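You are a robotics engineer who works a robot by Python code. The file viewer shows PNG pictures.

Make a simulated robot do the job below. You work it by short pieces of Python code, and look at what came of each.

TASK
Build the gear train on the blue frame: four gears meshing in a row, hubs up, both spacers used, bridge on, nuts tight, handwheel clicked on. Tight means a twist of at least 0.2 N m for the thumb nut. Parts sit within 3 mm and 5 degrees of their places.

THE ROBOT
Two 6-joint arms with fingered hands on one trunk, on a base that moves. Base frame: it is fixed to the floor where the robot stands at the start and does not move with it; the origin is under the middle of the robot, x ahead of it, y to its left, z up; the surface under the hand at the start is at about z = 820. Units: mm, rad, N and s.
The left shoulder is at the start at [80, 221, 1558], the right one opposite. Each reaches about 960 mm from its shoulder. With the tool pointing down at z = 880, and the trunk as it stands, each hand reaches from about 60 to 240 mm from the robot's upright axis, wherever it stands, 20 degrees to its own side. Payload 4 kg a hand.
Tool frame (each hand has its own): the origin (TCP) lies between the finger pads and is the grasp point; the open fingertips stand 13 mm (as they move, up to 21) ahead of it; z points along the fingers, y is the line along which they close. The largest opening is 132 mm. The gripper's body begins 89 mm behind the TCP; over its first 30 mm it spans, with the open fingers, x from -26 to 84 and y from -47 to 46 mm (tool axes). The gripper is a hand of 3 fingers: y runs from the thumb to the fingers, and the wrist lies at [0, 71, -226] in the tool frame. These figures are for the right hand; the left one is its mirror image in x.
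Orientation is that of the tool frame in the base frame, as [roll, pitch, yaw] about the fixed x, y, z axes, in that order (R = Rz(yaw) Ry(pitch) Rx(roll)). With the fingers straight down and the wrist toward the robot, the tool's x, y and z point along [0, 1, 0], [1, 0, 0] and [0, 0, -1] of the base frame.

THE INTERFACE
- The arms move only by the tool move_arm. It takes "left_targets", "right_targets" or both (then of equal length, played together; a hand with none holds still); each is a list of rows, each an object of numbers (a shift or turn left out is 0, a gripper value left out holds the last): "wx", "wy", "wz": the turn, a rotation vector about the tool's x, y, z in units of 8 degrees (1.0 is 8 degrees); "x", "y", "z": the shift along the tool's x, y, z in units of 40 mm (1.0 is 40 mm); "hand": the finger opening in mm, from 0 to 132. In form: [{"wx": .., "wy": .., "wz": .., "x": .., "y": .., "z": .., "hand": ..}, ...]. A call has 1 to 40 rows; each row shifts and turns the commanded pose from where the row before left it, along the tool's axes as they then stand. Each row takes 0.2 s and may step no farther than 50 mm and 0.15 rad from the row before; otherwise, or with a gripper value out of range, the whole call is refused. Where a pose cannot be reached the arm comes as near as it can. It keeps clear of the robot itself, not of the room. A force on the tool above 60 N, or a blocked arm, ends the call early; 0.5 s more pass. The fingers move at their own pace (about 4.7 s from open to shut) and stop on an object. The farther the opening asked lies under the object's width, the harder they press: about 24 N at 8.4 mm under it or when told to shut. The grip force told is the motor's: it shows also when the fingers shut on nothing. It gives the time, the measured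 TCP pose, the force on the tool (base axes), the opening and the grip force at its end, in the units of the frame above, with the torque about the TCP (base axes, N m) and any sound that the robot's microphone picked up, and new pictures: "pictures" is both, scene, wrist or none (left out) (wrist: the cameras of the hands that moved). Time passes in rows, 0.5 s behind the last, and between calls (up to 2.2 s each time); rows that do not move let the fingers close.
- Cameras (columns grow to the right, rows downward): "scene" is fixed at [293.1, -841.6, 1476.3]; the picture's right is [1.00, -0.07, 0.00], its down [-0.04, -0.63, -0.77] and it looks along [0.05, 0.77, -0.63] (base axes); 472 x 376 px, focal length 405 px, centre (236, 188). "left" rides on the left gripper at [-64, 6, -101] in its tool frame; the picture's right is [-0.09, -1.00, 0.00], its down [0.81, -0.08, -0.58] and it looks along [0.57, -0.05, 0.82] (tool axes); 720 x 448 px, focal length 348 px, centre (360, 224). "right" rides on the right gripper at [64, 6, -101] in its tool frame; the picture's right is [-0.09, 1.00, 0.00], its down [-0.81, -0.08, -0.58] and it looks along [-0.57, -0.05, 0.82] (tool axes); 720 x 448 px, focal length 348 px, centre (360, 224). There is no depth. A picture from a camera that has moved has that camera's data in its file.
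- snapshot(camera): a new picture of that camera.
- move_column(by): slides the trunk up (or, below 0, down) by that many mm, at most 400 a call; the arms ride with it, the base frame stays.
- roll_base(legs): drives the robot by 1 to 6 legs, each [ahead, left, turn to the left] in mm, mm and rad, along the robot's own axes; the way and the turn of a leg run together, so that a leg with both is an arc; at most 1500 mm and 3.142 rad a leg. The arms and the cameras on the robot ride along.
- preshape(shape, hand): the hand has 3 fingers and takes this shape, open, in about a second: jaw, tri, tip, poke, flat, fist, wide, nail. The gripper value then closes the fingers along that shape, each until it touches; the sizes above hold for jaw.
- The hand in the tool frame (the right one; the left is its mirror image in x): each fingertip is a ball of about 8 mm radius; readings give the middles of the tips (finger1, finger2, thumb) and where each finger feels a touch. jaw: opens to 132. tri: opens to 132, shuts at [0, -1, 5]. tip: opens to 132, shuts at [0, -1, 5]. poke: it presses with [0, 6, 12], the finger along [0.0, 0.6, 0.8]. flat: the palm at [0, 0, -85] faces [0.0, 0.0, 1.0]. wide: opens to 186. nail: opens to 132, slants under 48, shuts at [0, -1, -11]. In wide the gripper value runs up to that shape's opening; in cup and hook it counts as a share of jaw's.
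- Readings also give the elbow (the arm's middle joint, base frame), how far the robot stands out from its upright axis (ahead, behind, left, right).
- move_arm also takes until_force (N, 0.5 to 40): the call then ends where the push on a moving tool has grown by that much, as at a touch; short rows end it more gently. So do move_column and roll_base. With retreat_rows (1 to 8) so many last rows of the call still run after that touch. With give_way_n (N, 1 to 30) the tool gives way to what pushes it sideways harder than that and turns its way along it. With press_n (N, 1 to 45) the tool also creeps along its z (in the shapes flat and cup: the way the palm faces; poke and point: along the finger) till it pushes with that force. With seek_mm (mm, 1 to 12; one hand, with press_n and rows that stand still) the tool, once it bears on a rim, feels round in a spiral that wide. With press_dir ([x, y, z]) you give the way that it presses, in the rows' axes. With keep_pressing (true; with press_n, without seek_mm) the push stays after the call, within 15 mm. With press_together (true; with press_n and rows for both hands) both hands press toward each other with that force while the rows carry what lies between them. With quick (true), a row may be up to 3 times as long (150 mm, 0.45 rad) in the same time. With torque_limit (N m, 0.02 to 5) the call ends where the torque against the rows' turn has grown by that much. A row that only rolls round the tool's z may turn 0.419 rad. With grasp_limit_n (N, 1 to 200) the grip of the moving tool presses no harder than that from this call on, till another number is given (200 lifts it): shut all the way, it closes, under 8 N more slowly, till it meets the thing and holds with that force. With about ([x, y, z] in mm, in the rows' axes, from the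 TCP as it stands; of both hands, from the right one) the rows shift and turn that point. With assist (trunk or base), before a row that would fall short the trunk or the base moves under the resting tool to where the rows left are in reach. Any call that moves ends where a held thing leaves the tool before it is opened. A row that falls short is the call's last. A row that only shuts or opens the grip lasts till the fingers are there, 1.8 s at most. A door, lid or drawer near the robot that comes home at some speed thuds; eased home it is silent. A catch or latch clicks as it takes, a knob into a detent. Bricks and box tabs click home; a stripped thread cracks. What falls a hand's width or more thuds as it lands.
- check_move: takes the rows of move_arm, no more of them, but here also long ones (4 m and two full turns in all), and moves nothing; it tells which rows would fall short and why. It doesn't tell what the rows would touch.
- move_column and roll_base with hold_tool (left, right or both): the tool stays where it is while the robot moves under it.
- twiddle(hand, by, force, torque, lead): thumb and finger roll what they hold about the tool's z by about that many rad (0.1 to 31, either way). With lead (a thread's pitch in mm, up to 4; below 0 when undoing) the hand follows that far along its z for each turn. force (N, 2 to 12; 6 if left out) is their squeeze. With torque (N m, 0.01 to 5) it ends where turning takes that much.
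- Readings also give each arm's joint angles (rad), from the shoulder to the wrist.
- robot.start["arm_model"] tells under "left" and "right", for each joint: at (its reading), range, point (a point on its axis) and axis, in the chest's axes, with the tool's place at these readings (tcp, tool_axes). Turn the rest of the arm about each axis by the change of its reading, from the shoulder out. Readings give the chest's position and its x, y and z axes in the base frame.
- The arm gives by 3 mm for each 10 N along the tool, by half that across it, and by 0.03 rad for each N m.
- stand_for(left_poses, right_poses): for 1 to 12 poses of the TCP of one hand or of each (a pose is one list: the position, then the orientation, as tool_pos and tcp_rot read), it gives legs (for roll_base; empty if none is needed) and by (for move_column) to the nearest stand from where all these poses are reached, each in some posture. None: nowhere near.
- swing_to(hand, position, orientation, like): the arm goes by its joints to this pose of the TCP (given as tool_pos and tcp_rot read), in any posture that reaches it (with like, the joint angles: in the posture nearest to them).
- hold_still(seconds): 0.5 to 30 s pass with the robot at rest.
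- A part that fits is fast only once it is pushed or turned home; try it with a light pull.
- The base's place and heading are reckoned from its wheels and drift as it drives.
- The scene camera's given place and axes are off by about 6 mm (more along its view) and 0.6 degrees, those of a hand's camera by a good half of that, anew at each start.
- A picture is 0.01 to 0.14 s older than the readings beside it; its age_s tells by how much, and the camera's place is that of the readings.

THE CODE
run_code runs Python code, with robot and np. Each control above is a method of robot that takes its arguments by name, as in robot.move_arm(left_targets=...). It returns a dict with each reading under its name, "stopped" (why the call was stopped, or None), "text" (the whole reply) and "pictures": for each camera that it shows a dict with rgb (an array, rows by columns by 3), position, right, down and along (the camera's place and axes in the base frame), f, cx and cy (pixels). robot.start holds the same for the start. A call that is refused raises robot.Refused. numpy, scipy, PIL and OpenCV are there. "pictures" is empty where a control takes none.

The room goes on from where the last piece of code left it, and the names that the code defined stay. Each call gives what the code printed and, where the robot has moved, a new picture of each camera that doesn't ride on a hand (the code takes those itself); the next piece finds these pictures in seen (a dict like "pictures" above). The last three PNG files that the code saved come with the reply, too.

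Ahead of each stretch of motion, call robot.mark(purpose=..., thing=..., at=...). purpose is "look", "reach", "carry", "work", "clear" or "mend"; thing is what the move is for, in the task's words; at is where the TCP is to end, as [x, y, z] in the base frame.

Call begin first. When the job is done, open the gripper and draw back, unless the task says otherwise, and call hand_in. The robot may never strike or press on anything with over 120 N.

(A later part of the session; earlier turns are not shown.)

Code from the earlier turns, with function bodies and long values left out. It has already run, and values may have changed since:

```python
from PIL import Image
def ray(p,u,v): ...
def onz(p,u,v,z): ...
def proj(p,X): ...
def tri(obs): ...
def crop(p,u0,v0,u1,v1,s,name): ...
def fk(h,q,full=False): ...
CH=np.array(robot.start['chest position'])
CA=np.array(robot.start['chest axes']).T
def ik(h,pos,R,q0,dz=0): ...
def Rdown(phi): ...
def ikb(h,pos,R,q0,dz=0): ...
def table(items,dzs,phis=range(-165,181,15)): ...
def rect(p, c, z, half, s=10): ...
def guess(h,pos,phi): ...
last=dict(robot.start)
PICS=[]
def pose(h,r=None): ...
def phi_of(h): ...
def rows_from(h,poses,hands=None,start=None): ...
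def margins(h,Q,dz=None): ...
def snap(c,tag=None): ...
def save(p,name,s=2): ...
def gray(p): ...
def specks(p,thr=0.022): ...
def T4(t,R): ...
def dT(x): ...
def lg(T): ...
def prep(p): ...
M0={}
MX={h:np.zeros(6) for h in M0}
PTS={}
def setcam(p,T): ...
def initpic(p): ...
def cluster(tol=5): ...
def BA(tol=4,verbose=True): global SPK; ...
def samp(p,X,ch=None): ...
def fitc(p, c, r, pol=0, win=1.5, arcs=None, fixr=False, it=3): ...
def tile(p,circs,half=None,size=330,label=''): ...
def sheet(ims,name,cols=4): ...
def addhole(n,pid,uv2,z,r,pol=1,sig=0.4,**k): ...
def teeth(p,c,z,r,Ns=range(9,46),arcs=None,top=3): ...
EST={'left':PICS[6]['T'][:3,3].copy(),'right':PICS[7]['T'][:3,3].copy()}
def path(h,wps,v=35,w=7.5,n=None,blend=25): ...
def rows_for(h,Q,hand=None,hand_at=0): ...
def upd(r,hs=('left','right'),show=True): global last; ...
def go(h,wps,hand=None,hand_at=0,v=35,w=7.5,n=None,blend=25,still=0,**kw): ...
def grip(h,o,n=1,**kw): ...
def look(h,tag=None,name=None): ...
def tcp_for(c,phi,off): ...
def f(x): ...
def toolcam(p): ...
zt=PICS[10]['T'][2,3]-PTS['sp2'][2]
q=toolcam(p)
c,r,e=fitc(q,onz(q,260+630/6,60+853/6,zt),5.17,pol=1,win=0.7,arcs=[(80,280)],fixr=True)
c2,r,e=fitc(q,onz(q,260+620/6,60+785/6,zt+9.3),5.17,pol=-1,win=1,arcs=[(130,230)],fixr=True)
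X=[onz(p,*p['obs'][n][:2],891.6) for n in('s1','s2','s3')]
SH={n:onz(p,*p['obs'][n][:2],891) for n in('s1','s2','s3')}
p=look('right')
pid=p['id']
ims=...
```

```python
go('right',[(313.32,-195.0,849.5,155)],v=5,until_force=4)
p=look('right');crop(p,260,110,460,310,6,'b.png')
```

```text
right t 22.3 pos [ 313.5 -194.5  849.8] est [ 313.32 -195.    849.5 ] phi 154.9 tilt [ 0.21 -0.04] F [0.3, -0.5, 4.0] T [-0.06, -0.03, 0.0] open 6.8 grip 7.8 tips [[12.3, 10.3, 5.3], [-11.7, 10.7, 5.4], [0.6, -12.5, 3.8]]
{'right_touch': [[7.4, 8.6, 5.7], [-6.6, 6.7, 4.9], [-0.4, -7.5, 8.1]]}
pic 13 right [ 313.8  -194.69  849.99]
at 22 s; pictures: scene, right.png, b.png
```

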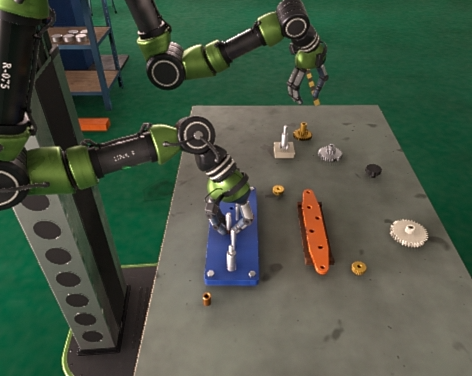

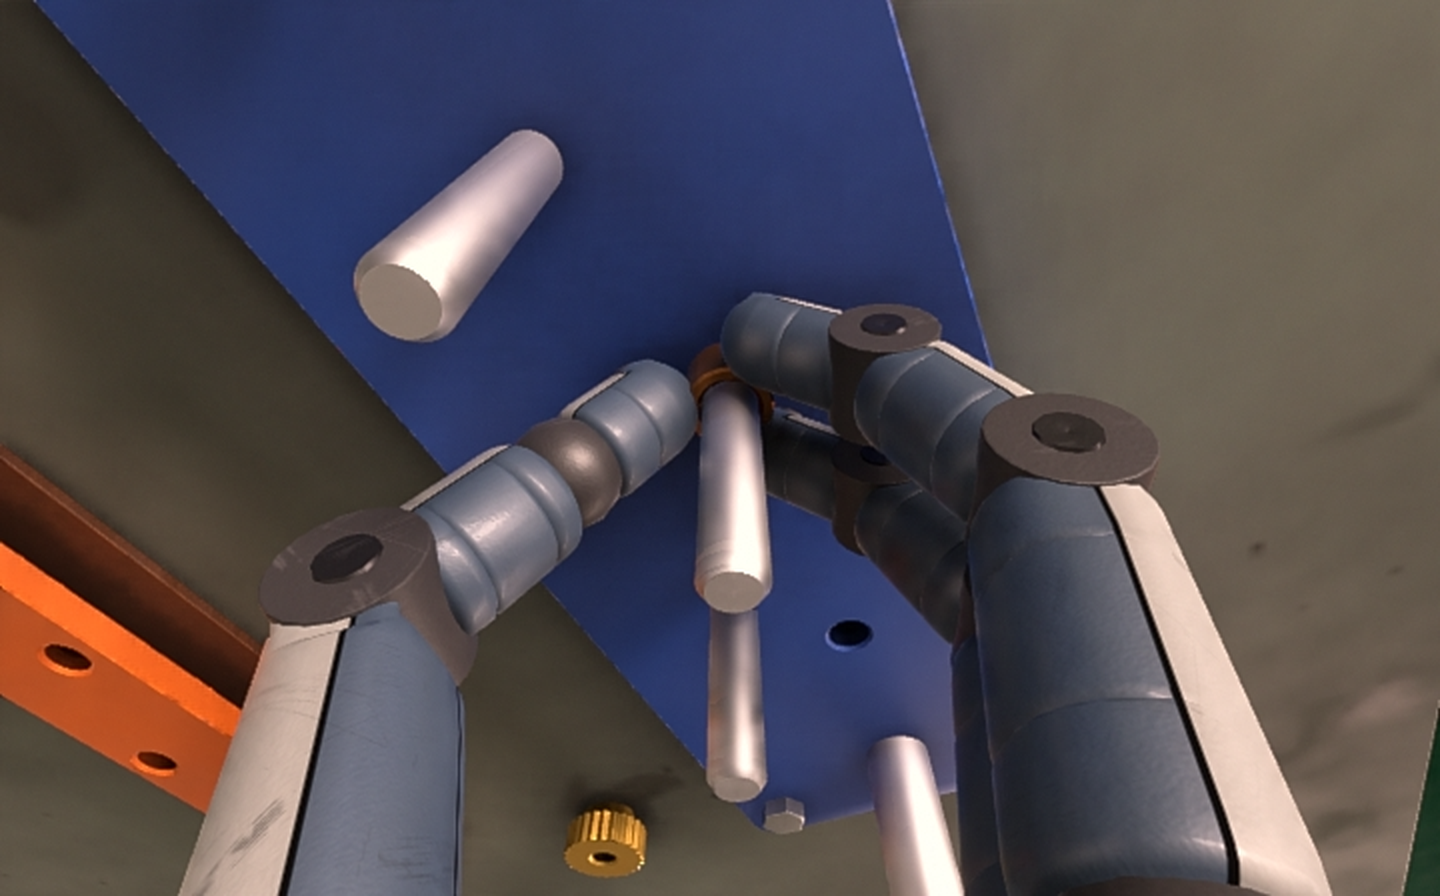

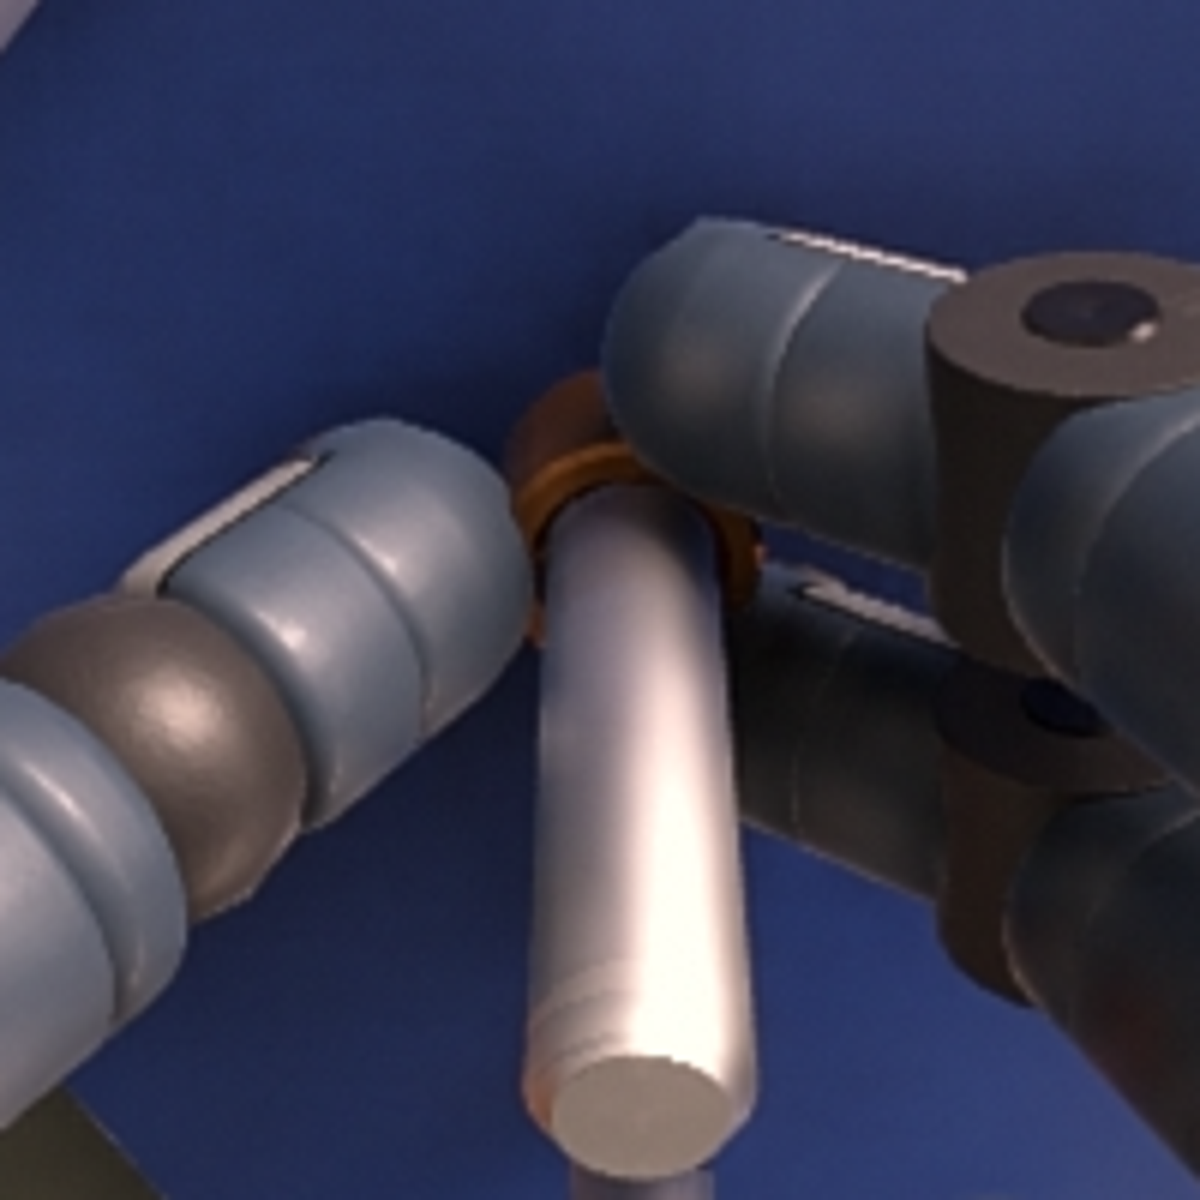

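```python
pid=p['id']
ims=[addhole('s3',pid,(400,301),891,3.8,pol=0,win=0.6,fixr=True),addhole('s2',pid,(734,591),891,3.8,pol=0,win=0.6,fixr=True),addhole('s1',pid,(736,788),891,3.8,pol=0,win=0.8,fixr=True,sig=0.6),addhole('b4',pid,None,839,5.1),addhole('b3',pid,None,839,5.1),addhole('hole',pid,(850,633),835,5.1),addhole('nut1',pid,(604,858),833,3.5)]
addhole('nut1',11,(624,671),833,3.5);addhole('nut1',12,(621,711),833,3.5);ims.append(addhole('hole',4,(93,429),835,5.1,sig=0.7))
sheet(ims,'a.png');BA(2.5)
robot.mark(purpose='clear',thing='short spacer',at=[313,-195,925])
grip('right',26)
xy=tcp_for((257.7,-366.3),125,(0,2.3))
robot.mark(purpose='reach',thing='long spacer',at=[*map(float,xy),841])
go('right',[(313.32,-195,935,155),(xy[0]+4,xy[1]+12,935,125),(*xy,862,125)],blend=25,v=30)
p=look('right');addhole('sp1',p['id'],(720,335),841,5.17).save('b.png')
```

```text
s3 13 [ 319.7 -242.8  891. ] 3.8 0.03
s2 13 [ 311.81 -192.98  891.  ] 3.8 0.04
s1 13 [ 334.31 -152.36  891.  ] 3.8 0.06
b4 13 [ 496.4  -209.14  839.  ] 4.96 0.21
b3 13 [ 519.15 -168.22  839.  ] 4.81 0.19
hole 13 [ 322.59 -113.36  835.  ] 5.02 0.09
nut1 13 [448.66 -44.84 833.  ] 3.86 0.2
nut1 11 [446.88 -46.26 833.  ] 4.0 0.09
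nut1 12 [447.72 -44.97 833.  ] 4.02 0.09
hole 4 [ 321.41 -113.51  835.  ] 5.05 0.18
mounts {'left': array([ 4.03, -1.68,  0.55, -0.21, -2.48,  1.27]), 'right': array([ 0.71,  0.38, -1.69,  3.78,  0.24, -1.61])} sd [0.61 1.14 1.44 2.55 1.9  2.07 0.47 0.99 1.31 0.9  1.12 1.08 1.57] table 819.8 n 179 med err 0.098
8 right tcp [ 571.85 -453.26  839.79] x [ 0.89  0.23 -0.2  -0.32 -0.29  0.87] nobs 15
9 right tcp [ 574.38 -455.22  834.77] x [-0.52  0.34 -1.1   0.19 -0.43 -0.98] nobs 13
10 right tcp [ 574.78 -455.05  834.06] x [ 0.21 -0.   -0.02  0.23  0.55 -0.72] nobs 14
11 right tcp [ 313.76 -192.62  927.06] x [ 0.15 -0.46  0.21  0.19  0.17 -0.34] nobs 10
12 right tcp [ 313.27 -193.68  908.12] x [ 0.09 -0.13  0.64  0.71  0.07  0.82] nobs 13
13 right tcp [ 313.67 -194.46  850.1 ] x [-0.15  0.21 -0.1  -0.75  0.19  0.54] nobs 10
b3 [ 518.74 -168.3   839.01] sd [0.44 0.41 1.6 ] err [0.06 0.01 0.09]
b4 [ 496.18 -208.99  838.89] sd [0.42 0.38 1.6 ] err [0.12 0.13 0.11 0.29 0.11]
b5 [ 504.01 -258.88  838.91] sd [0.39 0.37 1.59] err [0.23 0.12 0.02 0.1  0.2 ]
b6 [ 495.71 -313.21  838.93] sd [0.39 0.43 1.6 ] err [0.2  0.03 0.11]
brass [562.25 218.6  863.93] sd [0.41 0.42 1.64] err [0.03 0.14 0.06]
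hole [ 322.38 -113.47  835.4 ] sd [0.57 1.07 1.68] err [0.32 0.05]
nut1 [445.18 -48.78 835.39] sd [1.18 1.4  1.88] err [0.15 0.04 0.15]
s1 [ 334.62 -151.5   890.63] sd [0.51 0.67 1.66] err [0.07 0.03 0.13]
s2 [ 312.04 -192.11  890.4 ] sd [0.49 0.6  1.67] err [0.19 0.11]
s3 [ 319.87 -242.4   890.47] sd [0.53 0.44 1.72] err [0.24 0.07 0.11]
silver [621.15 109.2  853.18] sd [0.88 1.44 2.47] err [0.16 0.11]
sp2 [ 571.58 -452.87  829.96] sd [0.43 0.43 1.61] err [0.16 0.22 0.1  0.17 0.23]
white [ 718.5  -218.32  841.97] sd [0.51 0.47 1.62] err [0.03 0.23 0.13]
right t 24.2 pos [ 312.4 -194.1  849.5] est [ 313.32 -195.    849.5 ] phi 154.9 tilt [0.11 0.01] F [0.4, 0.7, 2.9] T [-0.01, 0.03, 0.01] open 24.0 grip 0.0 tips [[12.1, 18.2, 4.4], [-12.5, 18.4, 3.8], [-0.4, -17.8, 3.3]]
{'left_mean force': [0.04, 0.0, -0.12], 'right_mean force': [0.08, 0.13, 2.89], 'right_touch': [[11.5, 15.6, 13.1], [-12.3, 15.9, 14.0], [0.0, -19.2, 12.7]]}
right hand would fall short: row 8, 9, 10, 11, 12, 13 (row 8: the arm would meet the robot's body; short by 10.0 mm and 0.035 rad; no clear posture reaches the last pose from here; it does with the base 71.0 mm ahead and 71.0 to the left; it does with the tool turned by [-0.436, -0.297, 0.0] rad about the base axes; with assist the robot looks for a place from which the rows are in reach)
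right fingertips at the last pose, as now bent (base frame): [[240.0, -360.0, 857.0], [259.0, -346.0, 857.0], [270.0, -383.0, 858.0]] [0.35, 0.29, 0.21, 0.14, 0.11, 0.1, 0.09, 0.09, 0.1, 0.15, 0.23, 0.29, 0.32]
Traceback (most recent call last):
  File "code24", line 10, in <module>
    go('right',[(313.32,-195,935,155),(xy[0]+4,xy[1]+12,935,125),(*xy,862,125)],blend=25,v=30)
    ~~^^^^^^^^^^^^^^^^^^^^^^^^^^^^^^^^^^^^^^^^^^^^^^^^^^^^^^^^^^^^^^^^^^^^^^^^^^^^^^^^^^^^^^^^
  File "code14", line 37, in go
    if not c.startswith('every row'):print(c,margins(h,Q));raise RuntimeError('reach')
                                                           ^^^^^^^^^^^^^^^^^^^^^^^^^^^
RuntimeError: reach
at 24 s; pictures: scene, a.png
```

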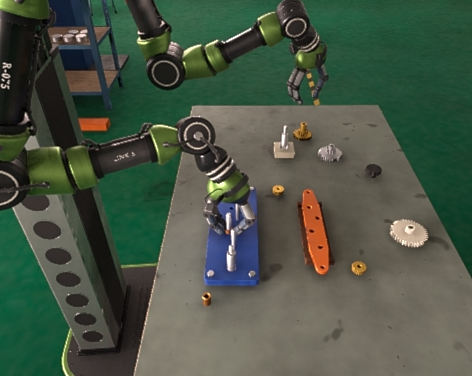

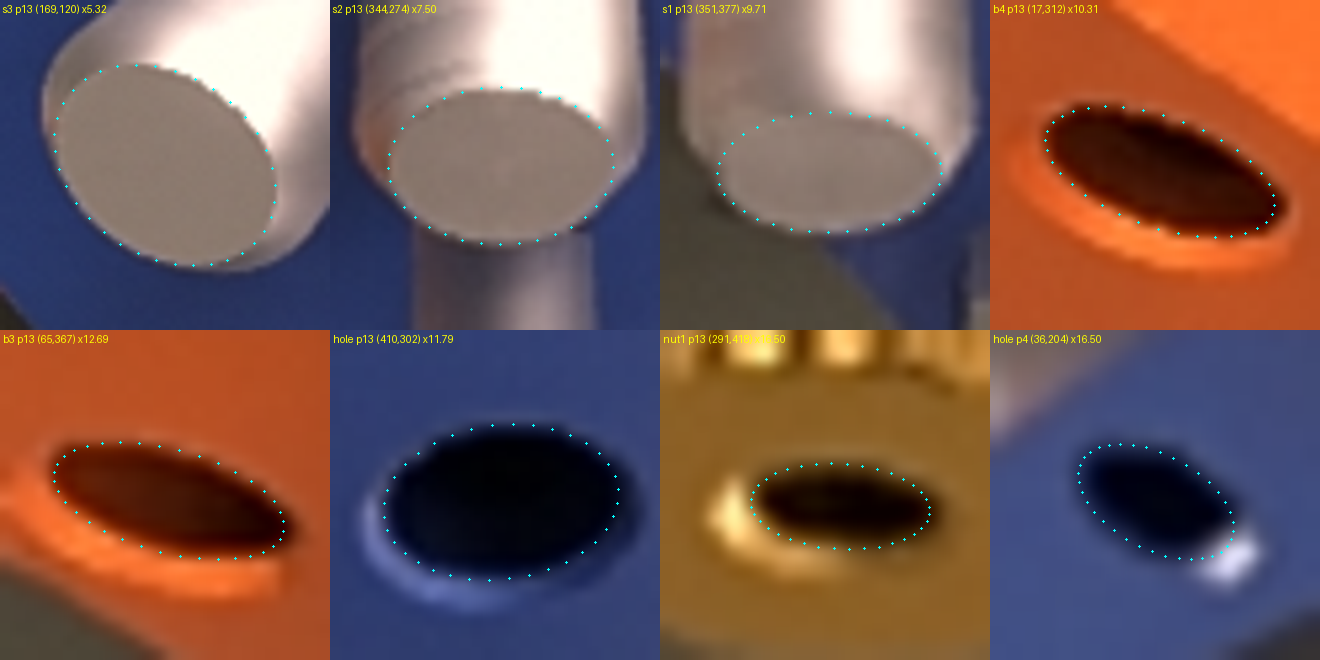

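```python
print(last['right_elbow'],last['chest position'],last['right_joint angles'])
def chk(h,wps,**k):
    Q=path(h,wps,**k);c=robot.check_move(**{h+'_targets':rows_for(h,Q)})['text'].split('\n')[0];return len(Q),min(margins(h,Q)),c
for ph in (110,100,90,80,70):
    xy=tcp_for((257.7,-366.3),ph,(0,2.3))
    print(ph,chk('right',[(313.32,-195,930,155),(xy[0]+4,xy[1]+12,930,ph),(*xy,841,ph)],blend=25,v=30))
```

```text
[-78.0, -273.4, 1090.4] [1.8, -0.9, 1428.6] [-0.323, -0.557, 0.0, 2.196, -0.508, -1.145, -2.286]
110 (14, 0.12, "right hand would fall short: row 9, 10, 11, 12, 13, 14 (row 9: the arm would meet the robot's body; short by 15.0 mm and 0.07 rad; no clear posture reaches the last pose from here; it does with the base 0.0 mm ahead and 100.0 to the left; it does with the tool turned by [-0.244, 0.105, 0.0] rad about the base axes; with assist the robot looks for a place from which the rows are in reach)")
100 (15, 0.12, "right hand would fall short: row 10, 11, 12, 13, 14, 15 (row 10: the arm would meet the robot's body; short by 7.0 mm and 0.035 rad; the last pose is in reach with the trunk moved by 150.0 mm; with assist the robot looks for a place from which the rows are in reach)")
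90 (16, 0.13, "right hand would fall short: row 12, 13, 14, 15, 16 (row 12: the arm would meet the robot's body; short by 19.0 mm and 0.122 rad; the last pose is in reach with the trunk moved by 150.0 mm; with assist the robot looks for a place from which the rows are in reach)")
80 (17, 0.14, "right hand would fall short: row 13, 14, 15, 16, 17 (row 13: the arm would meet the robot's body; short by 10.0 mm and 0.07 rad; the last pose is in reach with the trunk moved by -150.0 mm; with assist the robot looks for a place from which the rows are in reach)")
70 (18, 0.14, "right hand would fall short: row 15, 16, 17, 18 (row 15: the arm would meet the robot's body; short by 26.0 mm and 0.07 rad; the last pose is in reach with the trunk moved by 100.0 mm; with assist the robot looks for a place from which the rows are in reach)")
at 24 s; pictures: scene
```

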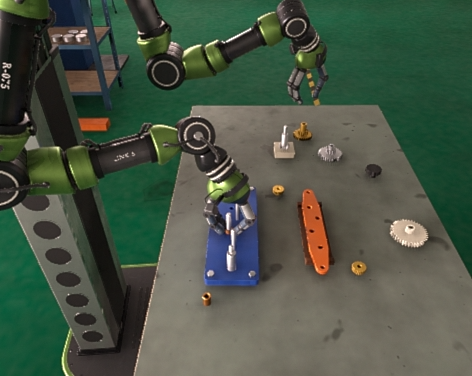

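```python
def elbows(h,Q,dz=-130):
    out=[]
    for a in Q:
        q,e,m=ikb(h,a[:3],Rdown(a[3]),guess(h,a[:3],a[3]),dz);out.append(np.r_[CA@fk(h,q,True)[2][3]+CH+[0,0,dz],m,e])
    return np.array(out)
for ph,row in ((125,8),(110,9),(100,10),(90,12),(80,13),(70,15)):
    xy=tcp_for((257.7,-366.3),ph,(0,2.3))
    Q=path('right',[(313.32,-195,930,155),(xy[0]+4,xy[1]+12,930,ph),(*xy,841,ph)],blend=25,v=30)
    print(ph,elbows('right',Q[row-2:row]).round(2).tolist())
for dz in(-130,-50,0,20):
    print(dz,[(ph,elbows('right',[(258,-368,841,ph)],dz)[0][:4].round(2).tolist()) for ph in(30,45,60,75,90,100)])
for ph in (60,50,45,40,35):
    xy=tcp_for((257.7,-366.3),ph,(0,2.3))
    print(ph,chk('right',[(313.32,-195,925,155),(270,-330,925,70),(*xy,880,ph),(*xy,841,ph)],blend=25,v=30))
print('s3',elbows('right',[(320,-244,860,ph) for ph in (120,140,160)]))
print('postR',elbows('right',[(310,-297,905,ph) for ph in (80,90,100,120,140)]))
```

```text
125 [[-104.47, -191.9, 1100.77, 0.1, 0.0], [-96.11, -164.43, 1099.81, 0.11, 0.0]]
110 [[-95.99, -193.81, 1095.97, 0.12, 0.0], [-87.13, -173.72, 1093.68, 0.12, 0.0]]
100 [[-88.34, -196.21, 1091.83, 0.13, 0.0], [-79.83, -181.19, 1089.16, 0.14, 0.0]]
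90 [[-70.57, -186.82, 1084.32, 0.15, 0.0], [-60.41, -175.94, 1081.3, 0.18, 0.0]]
80 [[-59.93, -190.88, 1079.47, 0.17, 0.0], [-49.99, -182.15, 1076.51, 0.2, 0.0]]
70 [[-38.6, -186.56, 1072.04, 0.18, 0.0], [-36.41, -180.26, 1071.99, 0.23, 0.0]]
-130 [(30, [7.2, -187.76, 1059.81, -0.05]), (45, [-8.91, -183.96, 1063.74, 0.1]), (60, [-26.22, -179.17, 1068.94, 0.26]), (75, [-43.33, -172.51, 1075.32, 0.45]), (90, [-58.35, -162.76, 1082.46, 0.42]), (100, [-65.98, -153.98, 1087.25, 0.4])]
-50 [(30, [13.98, -190.9, 1138.26, 0.14]), (45, [-1.29, -187.19, 1141.65, 0.28]), (60, [-17.57, -182.62, 1146.11, 0.44]), (75, [-33.54, -176.41, 1151.53, 0.62]), (90, [-47.43, -167.41, 1157.53, 0.67]), (100, [-54.43, -159.33, 1161.52, 0.65])]
0 [(30, [26.47, -196.7, 1185.81, 0.26]), (45, [11.65, -192.65, 1188.54, 0.39]), (60, [-4.16, -187.97, 1192.22, 0.55]), (75, [-19.67, -181.92, 1196.76, 0.72]), (90, [-33.21, -173.45, 1201.81, 0.72]), (100, [-40.1, -165.96, 1205.18, 0.69])]
20 [(30, [33.37, -199.9, 1204.68, 0.31]), (45, [18.7, -195.63, 1207.08, 0.44]), (60, [3.02, -190.84, 1210.39, 0.59]), (75, [-12.38, -184.82, 1214.52, 0.76]), (90, [-25.86, -176.57, 1219.15, 0.74]), (100, [-32.77, -169.35, 1222.25, 0.71])]
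60 (19, 0.11, "right hand would fall short: row 16, 17, 18, 19 (row 16: the arm would meet the robot's body; short by 10.0 mm and 0.035 rad; the last pose is in reach with the trunk moved by -50.0 mm; with assist the robot looks for a place from which the rows are in reach)")
50 (19, 0.07, 'every row is in reach')
45 (20, 0.03, 'every row is in reach')
40 (21, -0.01, 'every row is in reach')
35 (21, -0.06, 'right hand would fall short: row 18 (row 18: joint 5 at its end (1 is at the shoulder); short by 11.0 mm and 0.14 rad; another posture of the arm reaches the last pose; with assist the robot looks for a place from which the rows are in reach)')
s3 [[ -53.32 -246.96 1076.46    0.39    0.  ]
 [ -75.69 -240.98 1085.39    0.35    0.  ]
 [ -90.54 -223.41 1091.98    0.29    0.  ]]
postR [[ -15.11 -219.34 1063.37    0.11    0.  ]
 [ -28.12 -219.4  1067.02    0.22    0.  ]
 [ -41.12 -218.41 1071.18    0.28    0.  ]
 [ -64.91 -211.09 1080.31    0.24    0.  ]
 [ -80.88 -194.23 1088.35    0.21    0.  ]]
at 24 s; pictures: scene
```

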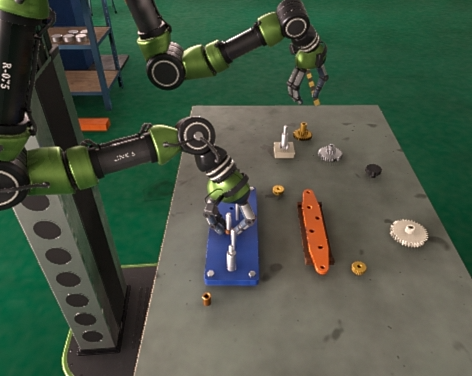

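```python
xy=tcp_for((257.7,-366.3),47,(0,2.3))
robot.mark(purpose='reach',thing='long spacer',at=[*map(float,xy),841])
go('right',[(313.32,-195,930,155),(270,-330,926,70),(*xy,880,47),(*xy,862,47)],blend=22,v=30,hand=28)
p=look('right');addhole('sp1',p['id'],(720,335),841,5.17).save('b.png')
```

```text
right t 29.6 pos [ 257.  -369.3  860.3] est [ 256.13 -367.98  862.  ] phi 46.9 tilt [ 0.07 -0.01] F [-0.1, 1.3, 0.8] T [-0.04, -0.01, 0.0] open 27.6 grip 0.0 tips [[12.3, 21.6, 5.3], [-12.3, 21.6, 4.8], [0.5, -24.1, 4.2]]
pic 14 right [ 256.07 -368.71  860.49]
sp1 14 [ 252.81 -363.46  841.  ] 4.77 0.23
at 30 s; pictures: scene, right.png, b.png
```

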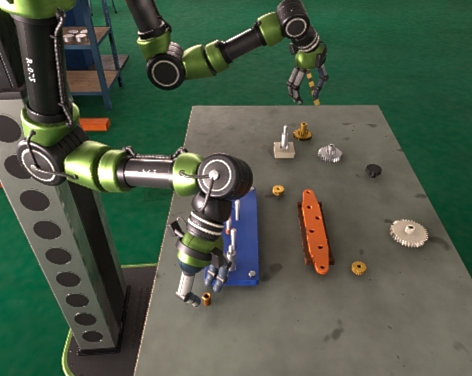

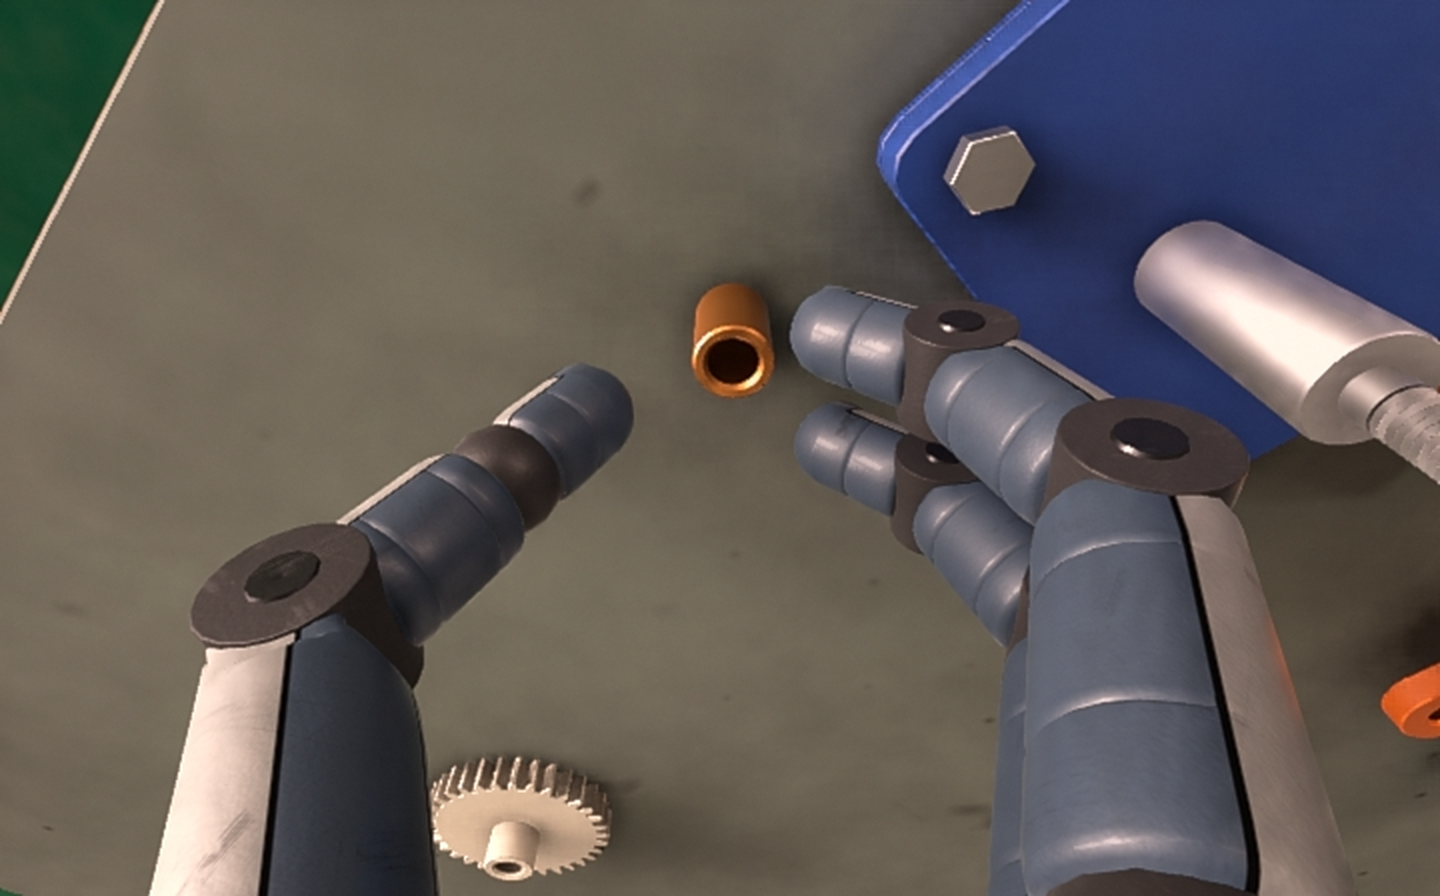

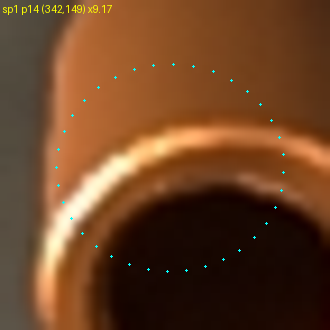

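```python
im=addhole('sp1',p['id'],(733,360),841,5.17)
c=onz(p,*p['obs']['sp1'][:2],841);PTS['sp1']=c;print(np.linalg.inv(p['T'])@np.r_[c,1])
im2=tile(p,[(c,5.17),(np.r_[c[:2],842],8),(np.r_[c[:2],820.5],8)])
cf=onz(p,509/2,867/2,842.3);print(cf,teeth(p,cf,830,33))
sheet([im,im2,Image.fromarray(rect(p,cf,830,45,330/90))],'a.png')
```

```text
sp1 14 [ 258.23 -366.27  841.  ] 5.2 0.14
[ 0.08  3.25 19.49  1.  ]
[ 336.04 -573.78  842.3 ] [(33, np.float64(20.3), np.float64(4.6)), (32, np.float64(11.4), np.float64(3.4)), (9, np.float64(6.8), np.float64(-7.6))]
at 30 s; pictures: a.png
```

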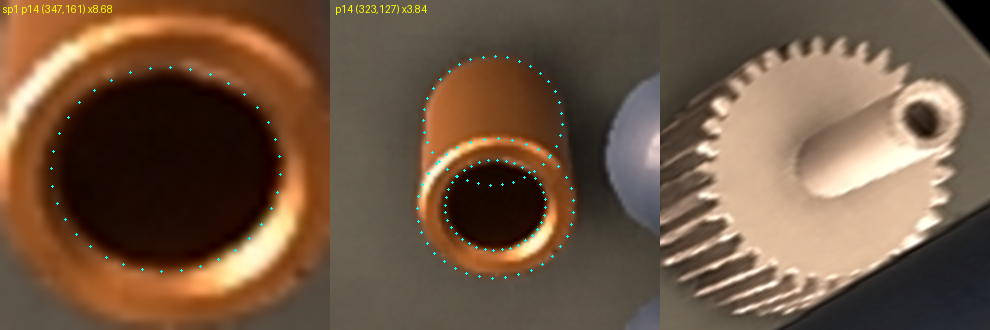

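```python
e=EST['right']+Rdown(47)@[0.08,0.9,21]
go('right',[(*e,47)],v=12,hand=20)
grip('right',0,n=2,grasp_limit_n=8)
pg=look('right','grasp sp1');crop(pg,260,110,460,310,4,'b.png')
assert last['right_opening']>5
xy=tcp_for(PTS['s3'],150,(-0.3,2.3))-[0.1,1.3]
robot.mark(purpose='carry',thing='long spacer',at=[*map(float,xy),856])
go('right',[(*e[:2],885,47),(270,-335,934,72),(*xy,936,150),(*xy,915,150)],blend=20,v=30)
p=look('right');crop(p,260,110,460,310,6,'a.png')
```

```text
right t 31.0 pos [ 257.7 -367.6  839.6] est [ 256.69 -367.27  841.  ] phi 46.9 tilt [ 0.07 -0.01] F [-0.1, -0.4, 0.4] T [-0.04, 0.02, -0.01] open 19.5 grip 0.0 tips [[11.6, 16.8, 4.7], [-12.1, 17.2, 5.1], [0.4, -16.7, 3.3]]
right t 32.7 pos [ 257.6 -367.7  839.5] est [ 256.69 -367.27  841.  ] phi 46.9 tilt [ 0.07 -0.01] F [-0.1, -0.1, 0.2] T [0.02, -0.03, 0.0] open 6.9 grip 6.9 tips [[11.6, 10.6, 5.2], [-12.5, 10.7, 4.5], [-0.2, -12.7, 3.6]]
{'left_mean force': [0.29, 0.05, 0.08], 'right_mean force': [0.27, 0.02, 0.1], 'right_touch': [[5.8, 7.4, 5.1], [-5.7, 7.3, 6.0], [0.7, -5.2, 4.4]]}
pic 15 right [ 256.93 -367.35  839.76]
right t 36.9 pos [ 321.9 -243.3  913.1] est [ 321.61 -245.11  915.  ] phi 150.0 tilt [-0.11 -0.14] F [-0.4, 1.0, 0.6] T [0.04, -0.03, 0.01] open 6.8 grip 7.8 tips [[11.6, 10.6, 5.2], [-12.5, 10.7, 4.5], [-0.5, -11.7, 4.0]]
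{'right_touch': [[6.0, 7.1, 5.1], [-6.2, 6.7, 5.4], [0.4, -6.6, 4.8]]}
pic 16 right [ 321.61 -243.86  913.05]
at 37 s; pictures: scene, b.png, right.png, a.png
```

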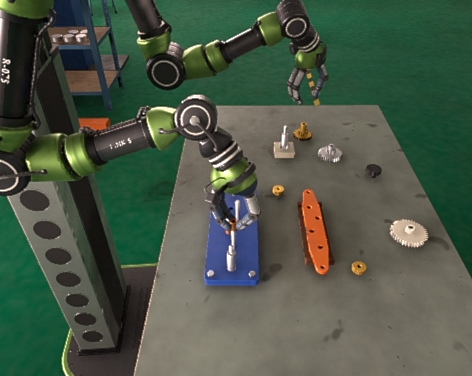

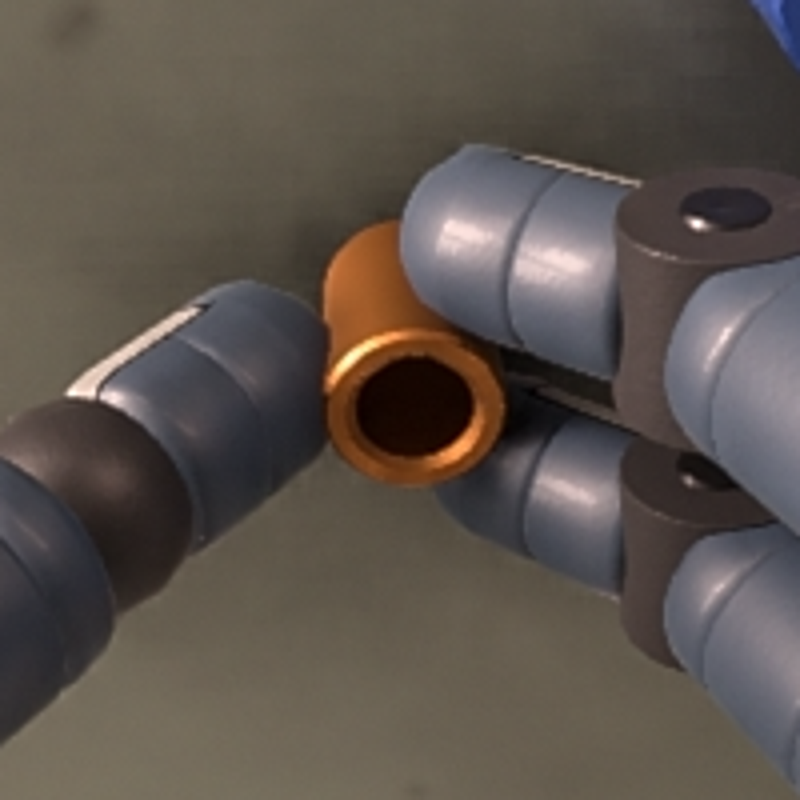

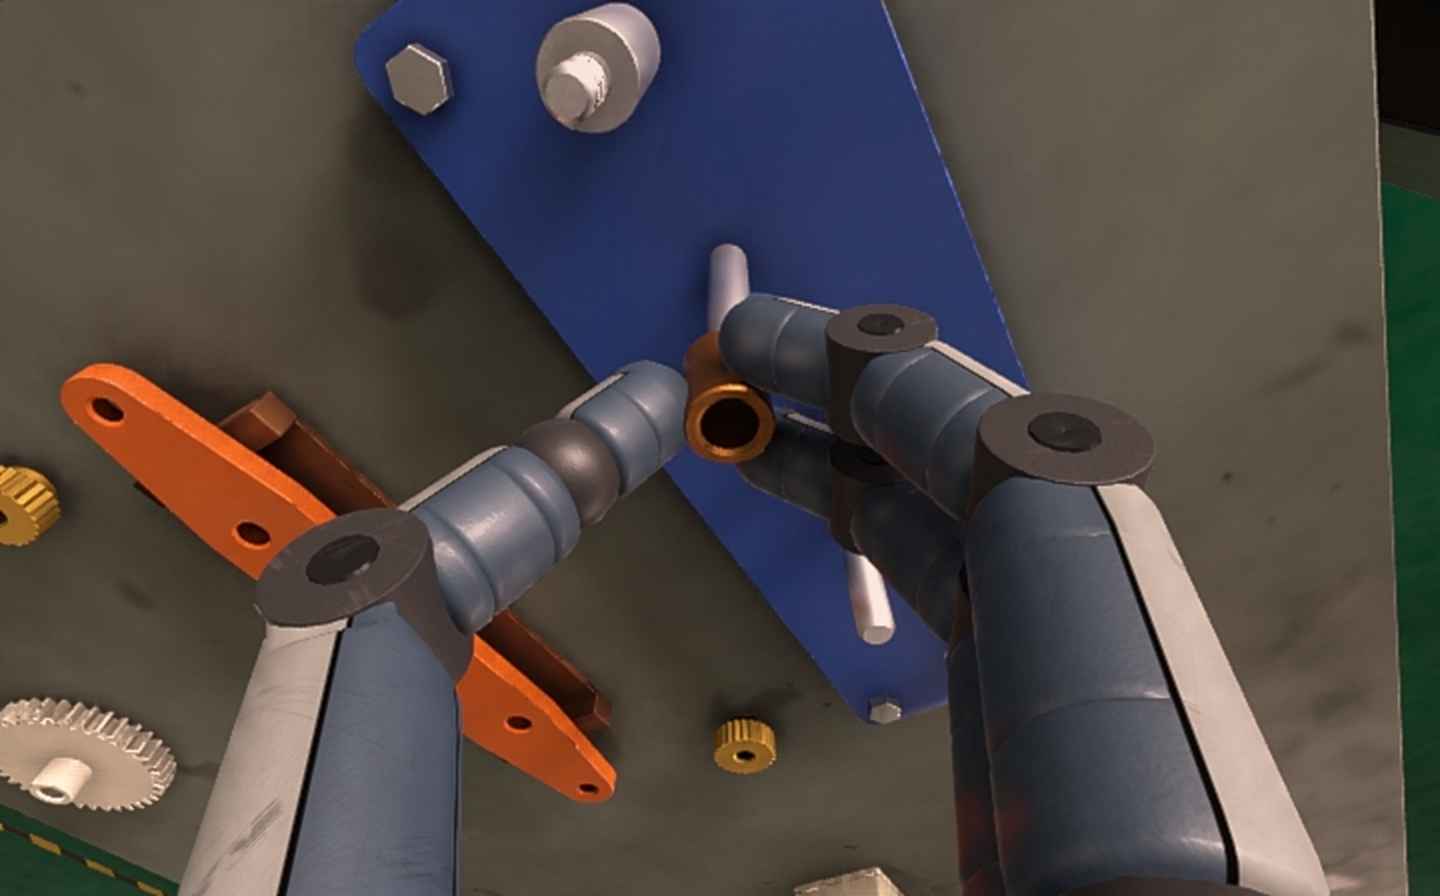

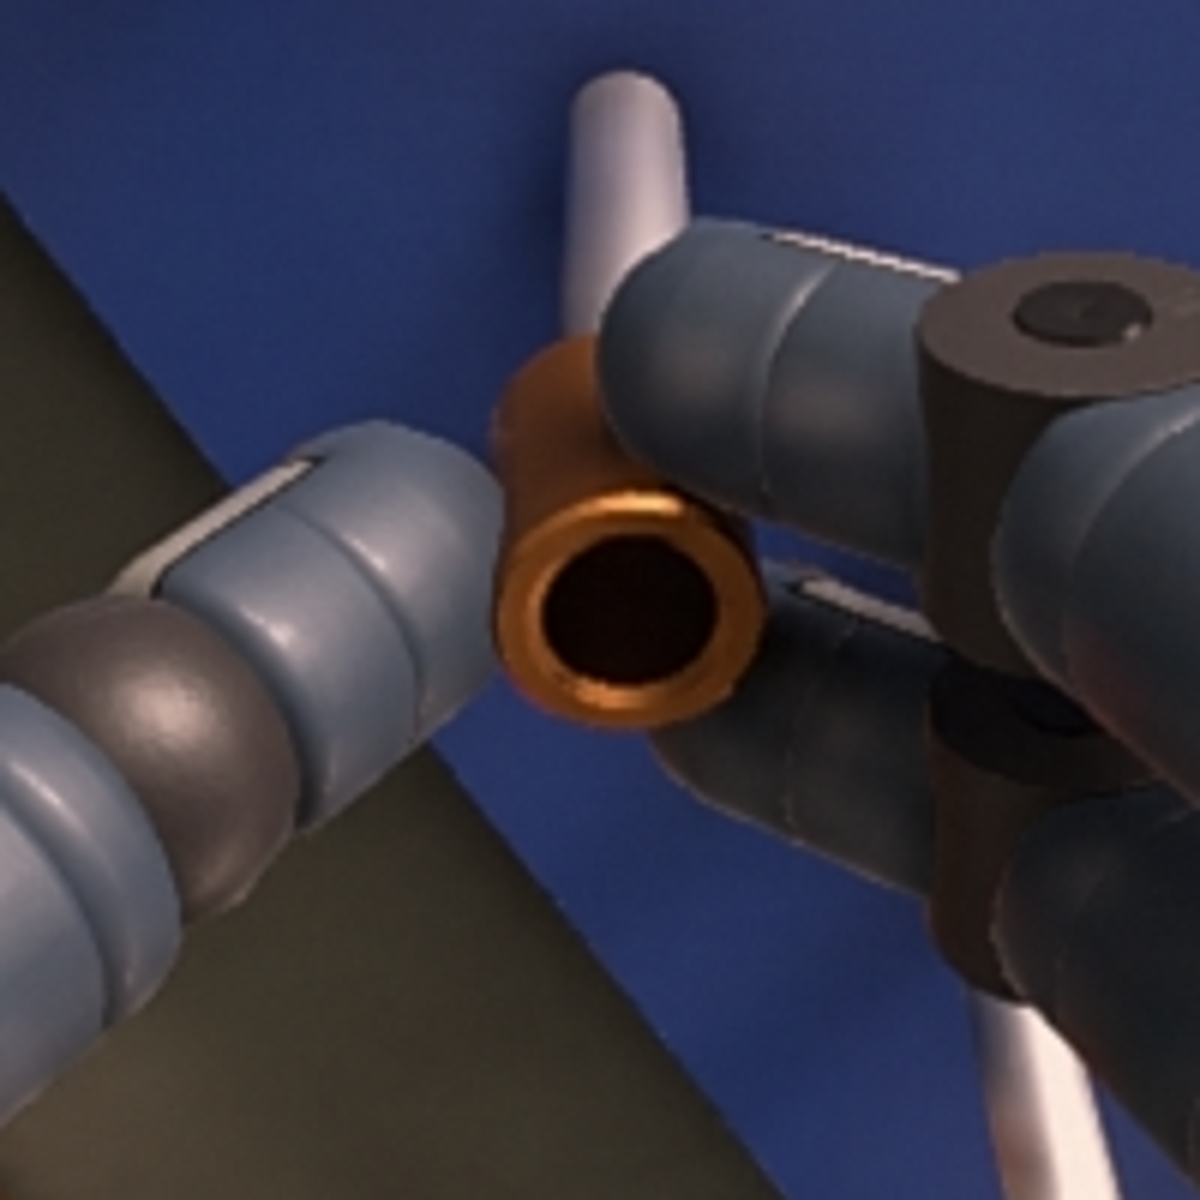

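```python
pid=p['id']
ims=[addhole('s1',pid,None,890.5,3.8,pol=0,win=1,fixr=True),addhole('b6',pid,None,839,4.2),addhole('b5',pid,None,839,5.1),addhole('b2',pid,None,839,5.1),addhole('b1',pid,None,839,4.2),addhole('nut1',pid,None,835.4,3.9),
 addhole('pR',pid,(588,76),882,9,pol=-1,arcs=[(-70,120)],sig=.5),addhole('studR',pid,(566,96),903,3,pol=0,win=.6)]
BA(2.5)
q=toolcam(p);zt=pg['T'][2,3]-841
c,r,e=fitc(q,onz(q,260+630/6,110+608/6,zt),5.17,pol=1,win=0.7);print(c,r,e)
c2,r2,e=fitc(q,[c[0],c[1]-1,zt+20.5],8,pol=0,win=1.2,arcs=[(-90,-5)],fixr=True);print(c2,r,e);ims.append(tile(q,[(c,r),(c2,8)]))
print('s3 in tool',np.linalg.inv(p['T'])@np.r_[PTS['s3'],1])
ims.append(tile(p,[(np.r_[PTS['s3'][:2],836],4.9),(PTS['s3'],4.9)]))
sheet(ims,'a.png',5)
```

```text
s1 16 [ 334.69 -150.42  890.5 ] 3.8 0.07
b6 16 [ 495.63 -312.75  839.  ] 4.17 0.09
b5 16 [ 503.97 -258.38  839.  ] 5.2 0.09
b2 16 [ 506.97 -128.93  839.  ] 5.0 0.09
b1 16 [517.06 -73.71 839.  ] 3.65 0.09
nut1 16 [445.29 -48.33 835.4 ] 3.85 0.09
pR 16 [ 311.19 -296.15  882.  ] 8.84 0.1
studR 16 [ 311.13 -296.2   903.  ] 3.05 0.07
mounts {'left': array([ 4.06, -1.72,  0.6 , -0.18, -2.71,  1.64]), 'right': array([ 0.76,  0.35, -1.83,  4.14,  0.22, -1.63])} sd [0.6  1.14 1.43 2.55 1.87 2.   0.42 0.96 1.3  0.83 1.03 0.96 1.57] table 819.74 n 213 med err 0.101
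11 right tcp [ 313.71 -192.53  927.16] x [ 0.1  -0.38  0.11  0.14  0.19 -0.17] nobs 11
12 right tcp [ 313.25 -193.6   908.23] x [ 0.02 -0.08  0.53  0.66  0.2   1.01] nobs 15
13 right tcp [ 313.63 -194.41  850.21] x [-0.18  0.28 -0.21 -0.68  0.38  0.47] nobs 12
14 right tcp [ 256.25 -369.06  860.71] x [-0.37 -0.14 -0.23  0.24  0.03 -0.44] nobs 6
15 right tcp [ 256.89 -366.73  839.5 ] x [ 0.46  0.42  0.26 -0.3  -0.07  0.26] nobs 5
16 right tcp [ 321.61 -244.23  912.93] x [ 0.32 -0.18  0.12  0.39  0.1  -0.56] nobs 14
b1 [516.92 -74.03 838.82] sd [0.61 0.82 1.68] err [0. 0.]
b2 [ 507.01 -129.19  838.71] sd [0.54 0.66 1.66] err [0.05 0.04]
b3 [ 518.64 -168.29  839.11] sd [0.39 0.38 1.6 ] err [0.03 0.05 0.06]
b4 [ 496.09 -209.02  839.  ] sd [0.37 0.35 1.59] err [0.02 0.11 0.17 0.22 0.14]
b5 [ 503.9  -258.91  839.  ] sd [0.34 0.34 1.59] err [0.16 0.13 0.04 0.2  0.06 0.23]
b6 [ 495.59 -313.18  838.96] sd [0.34 0.36 1.59] err [0.19 0.02 0.11 0.05]
brass [562.25 218.62 863.87] sd [0.4  0.42 1.63] err [0.03 0.14 0.06]
hole [ 322.28 -113.3   835.34] sd [0.51 1.   1.67] err [0.33 0.05]
nut1 [445.   -48.86 835.46] sd [1.03 1.28 1.83] err [0.15 0.06 0.12 0.14]
s1 [ 334.38 -151.61  890.91] sd [0.44 0.62 1.64] err [0.11 0.12 0.18 0.26]
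s2 [ 311.86 -192.16  890.61] sd [0.43 0.56 1.66] err [0.17 0.1 ]
s3 [ 319.68 -242.43  890.73] sd [0.47 0.39 1.71] err [0.25 0.12 0.1 ]
silver [621.1  109.21 853.11] sd [0.87 1.43 2.47] err [0.16 0.11]
sp2 [ 571.46 -452.9   829.92] sd [0.4  0.4  1.61] err [0.17 0.22 0.1  0.17 0.23]
white [ 718.44 -218.32  841.92] sd [0.49 0.46 1.62] err [0.04 0.24 0.13]
[-0.93  2.47 -1.5 ] 5.16724937757344 0.06325304107487284
[-0.75  1.6  19.  ] 5.16724937757344 0.0649783277873075
s3 in tool [-0.68  2.57 22.2   1.  ]
at 37 s; pictures: a.png
```

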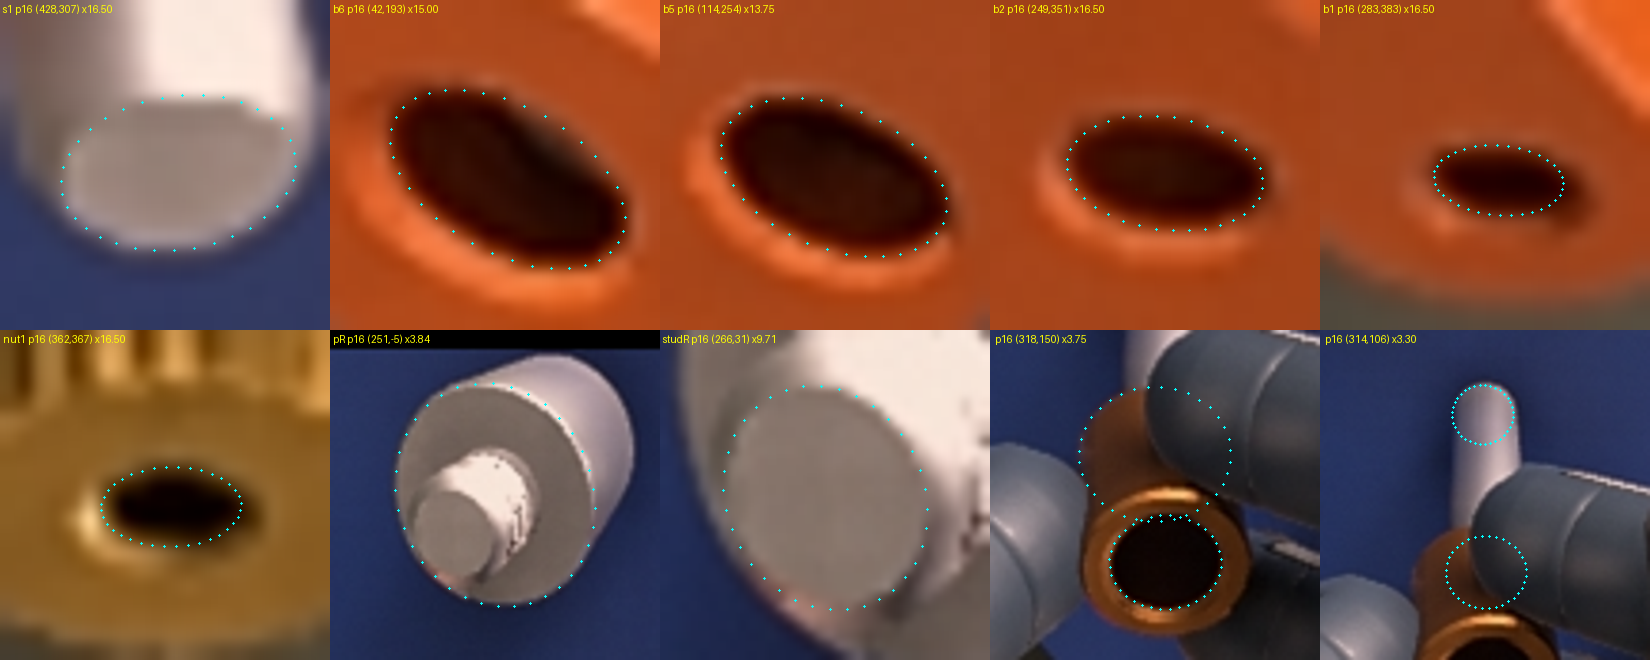

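```python
e=EST['right']+Rdown(150)@[0.1,0.5,0]
go('right',[(*e[:2],913.5,150),(*e[:2],857.2,150)],v=5,blend=1,until_force=4)
p=look('right')
```

```text
right t 40.2 pos [ 321.6 -244.   855.3] est [ 321.13 -244.95  857.2 ] phi 149.9 tilt [-0.11 -0.14] F [0.4, 0.2, -0.8] T [-0.01, 0.02, -0.02] open 6.6 grip 7.9 tips [[11.6, 10.6, 5.2], [-12.5, 10.7, 4.5], [-0.5, -11.7, 4.0]]
{'right_touch': [[6.0, 6.5, 4.7], [-6.0, 7.7, 4.5], [0.0, -6.2, 3.8]]}
pic 17 right [ 321.12 -244.28  855.54]
at 40 s; pictures: scene, right.png
```

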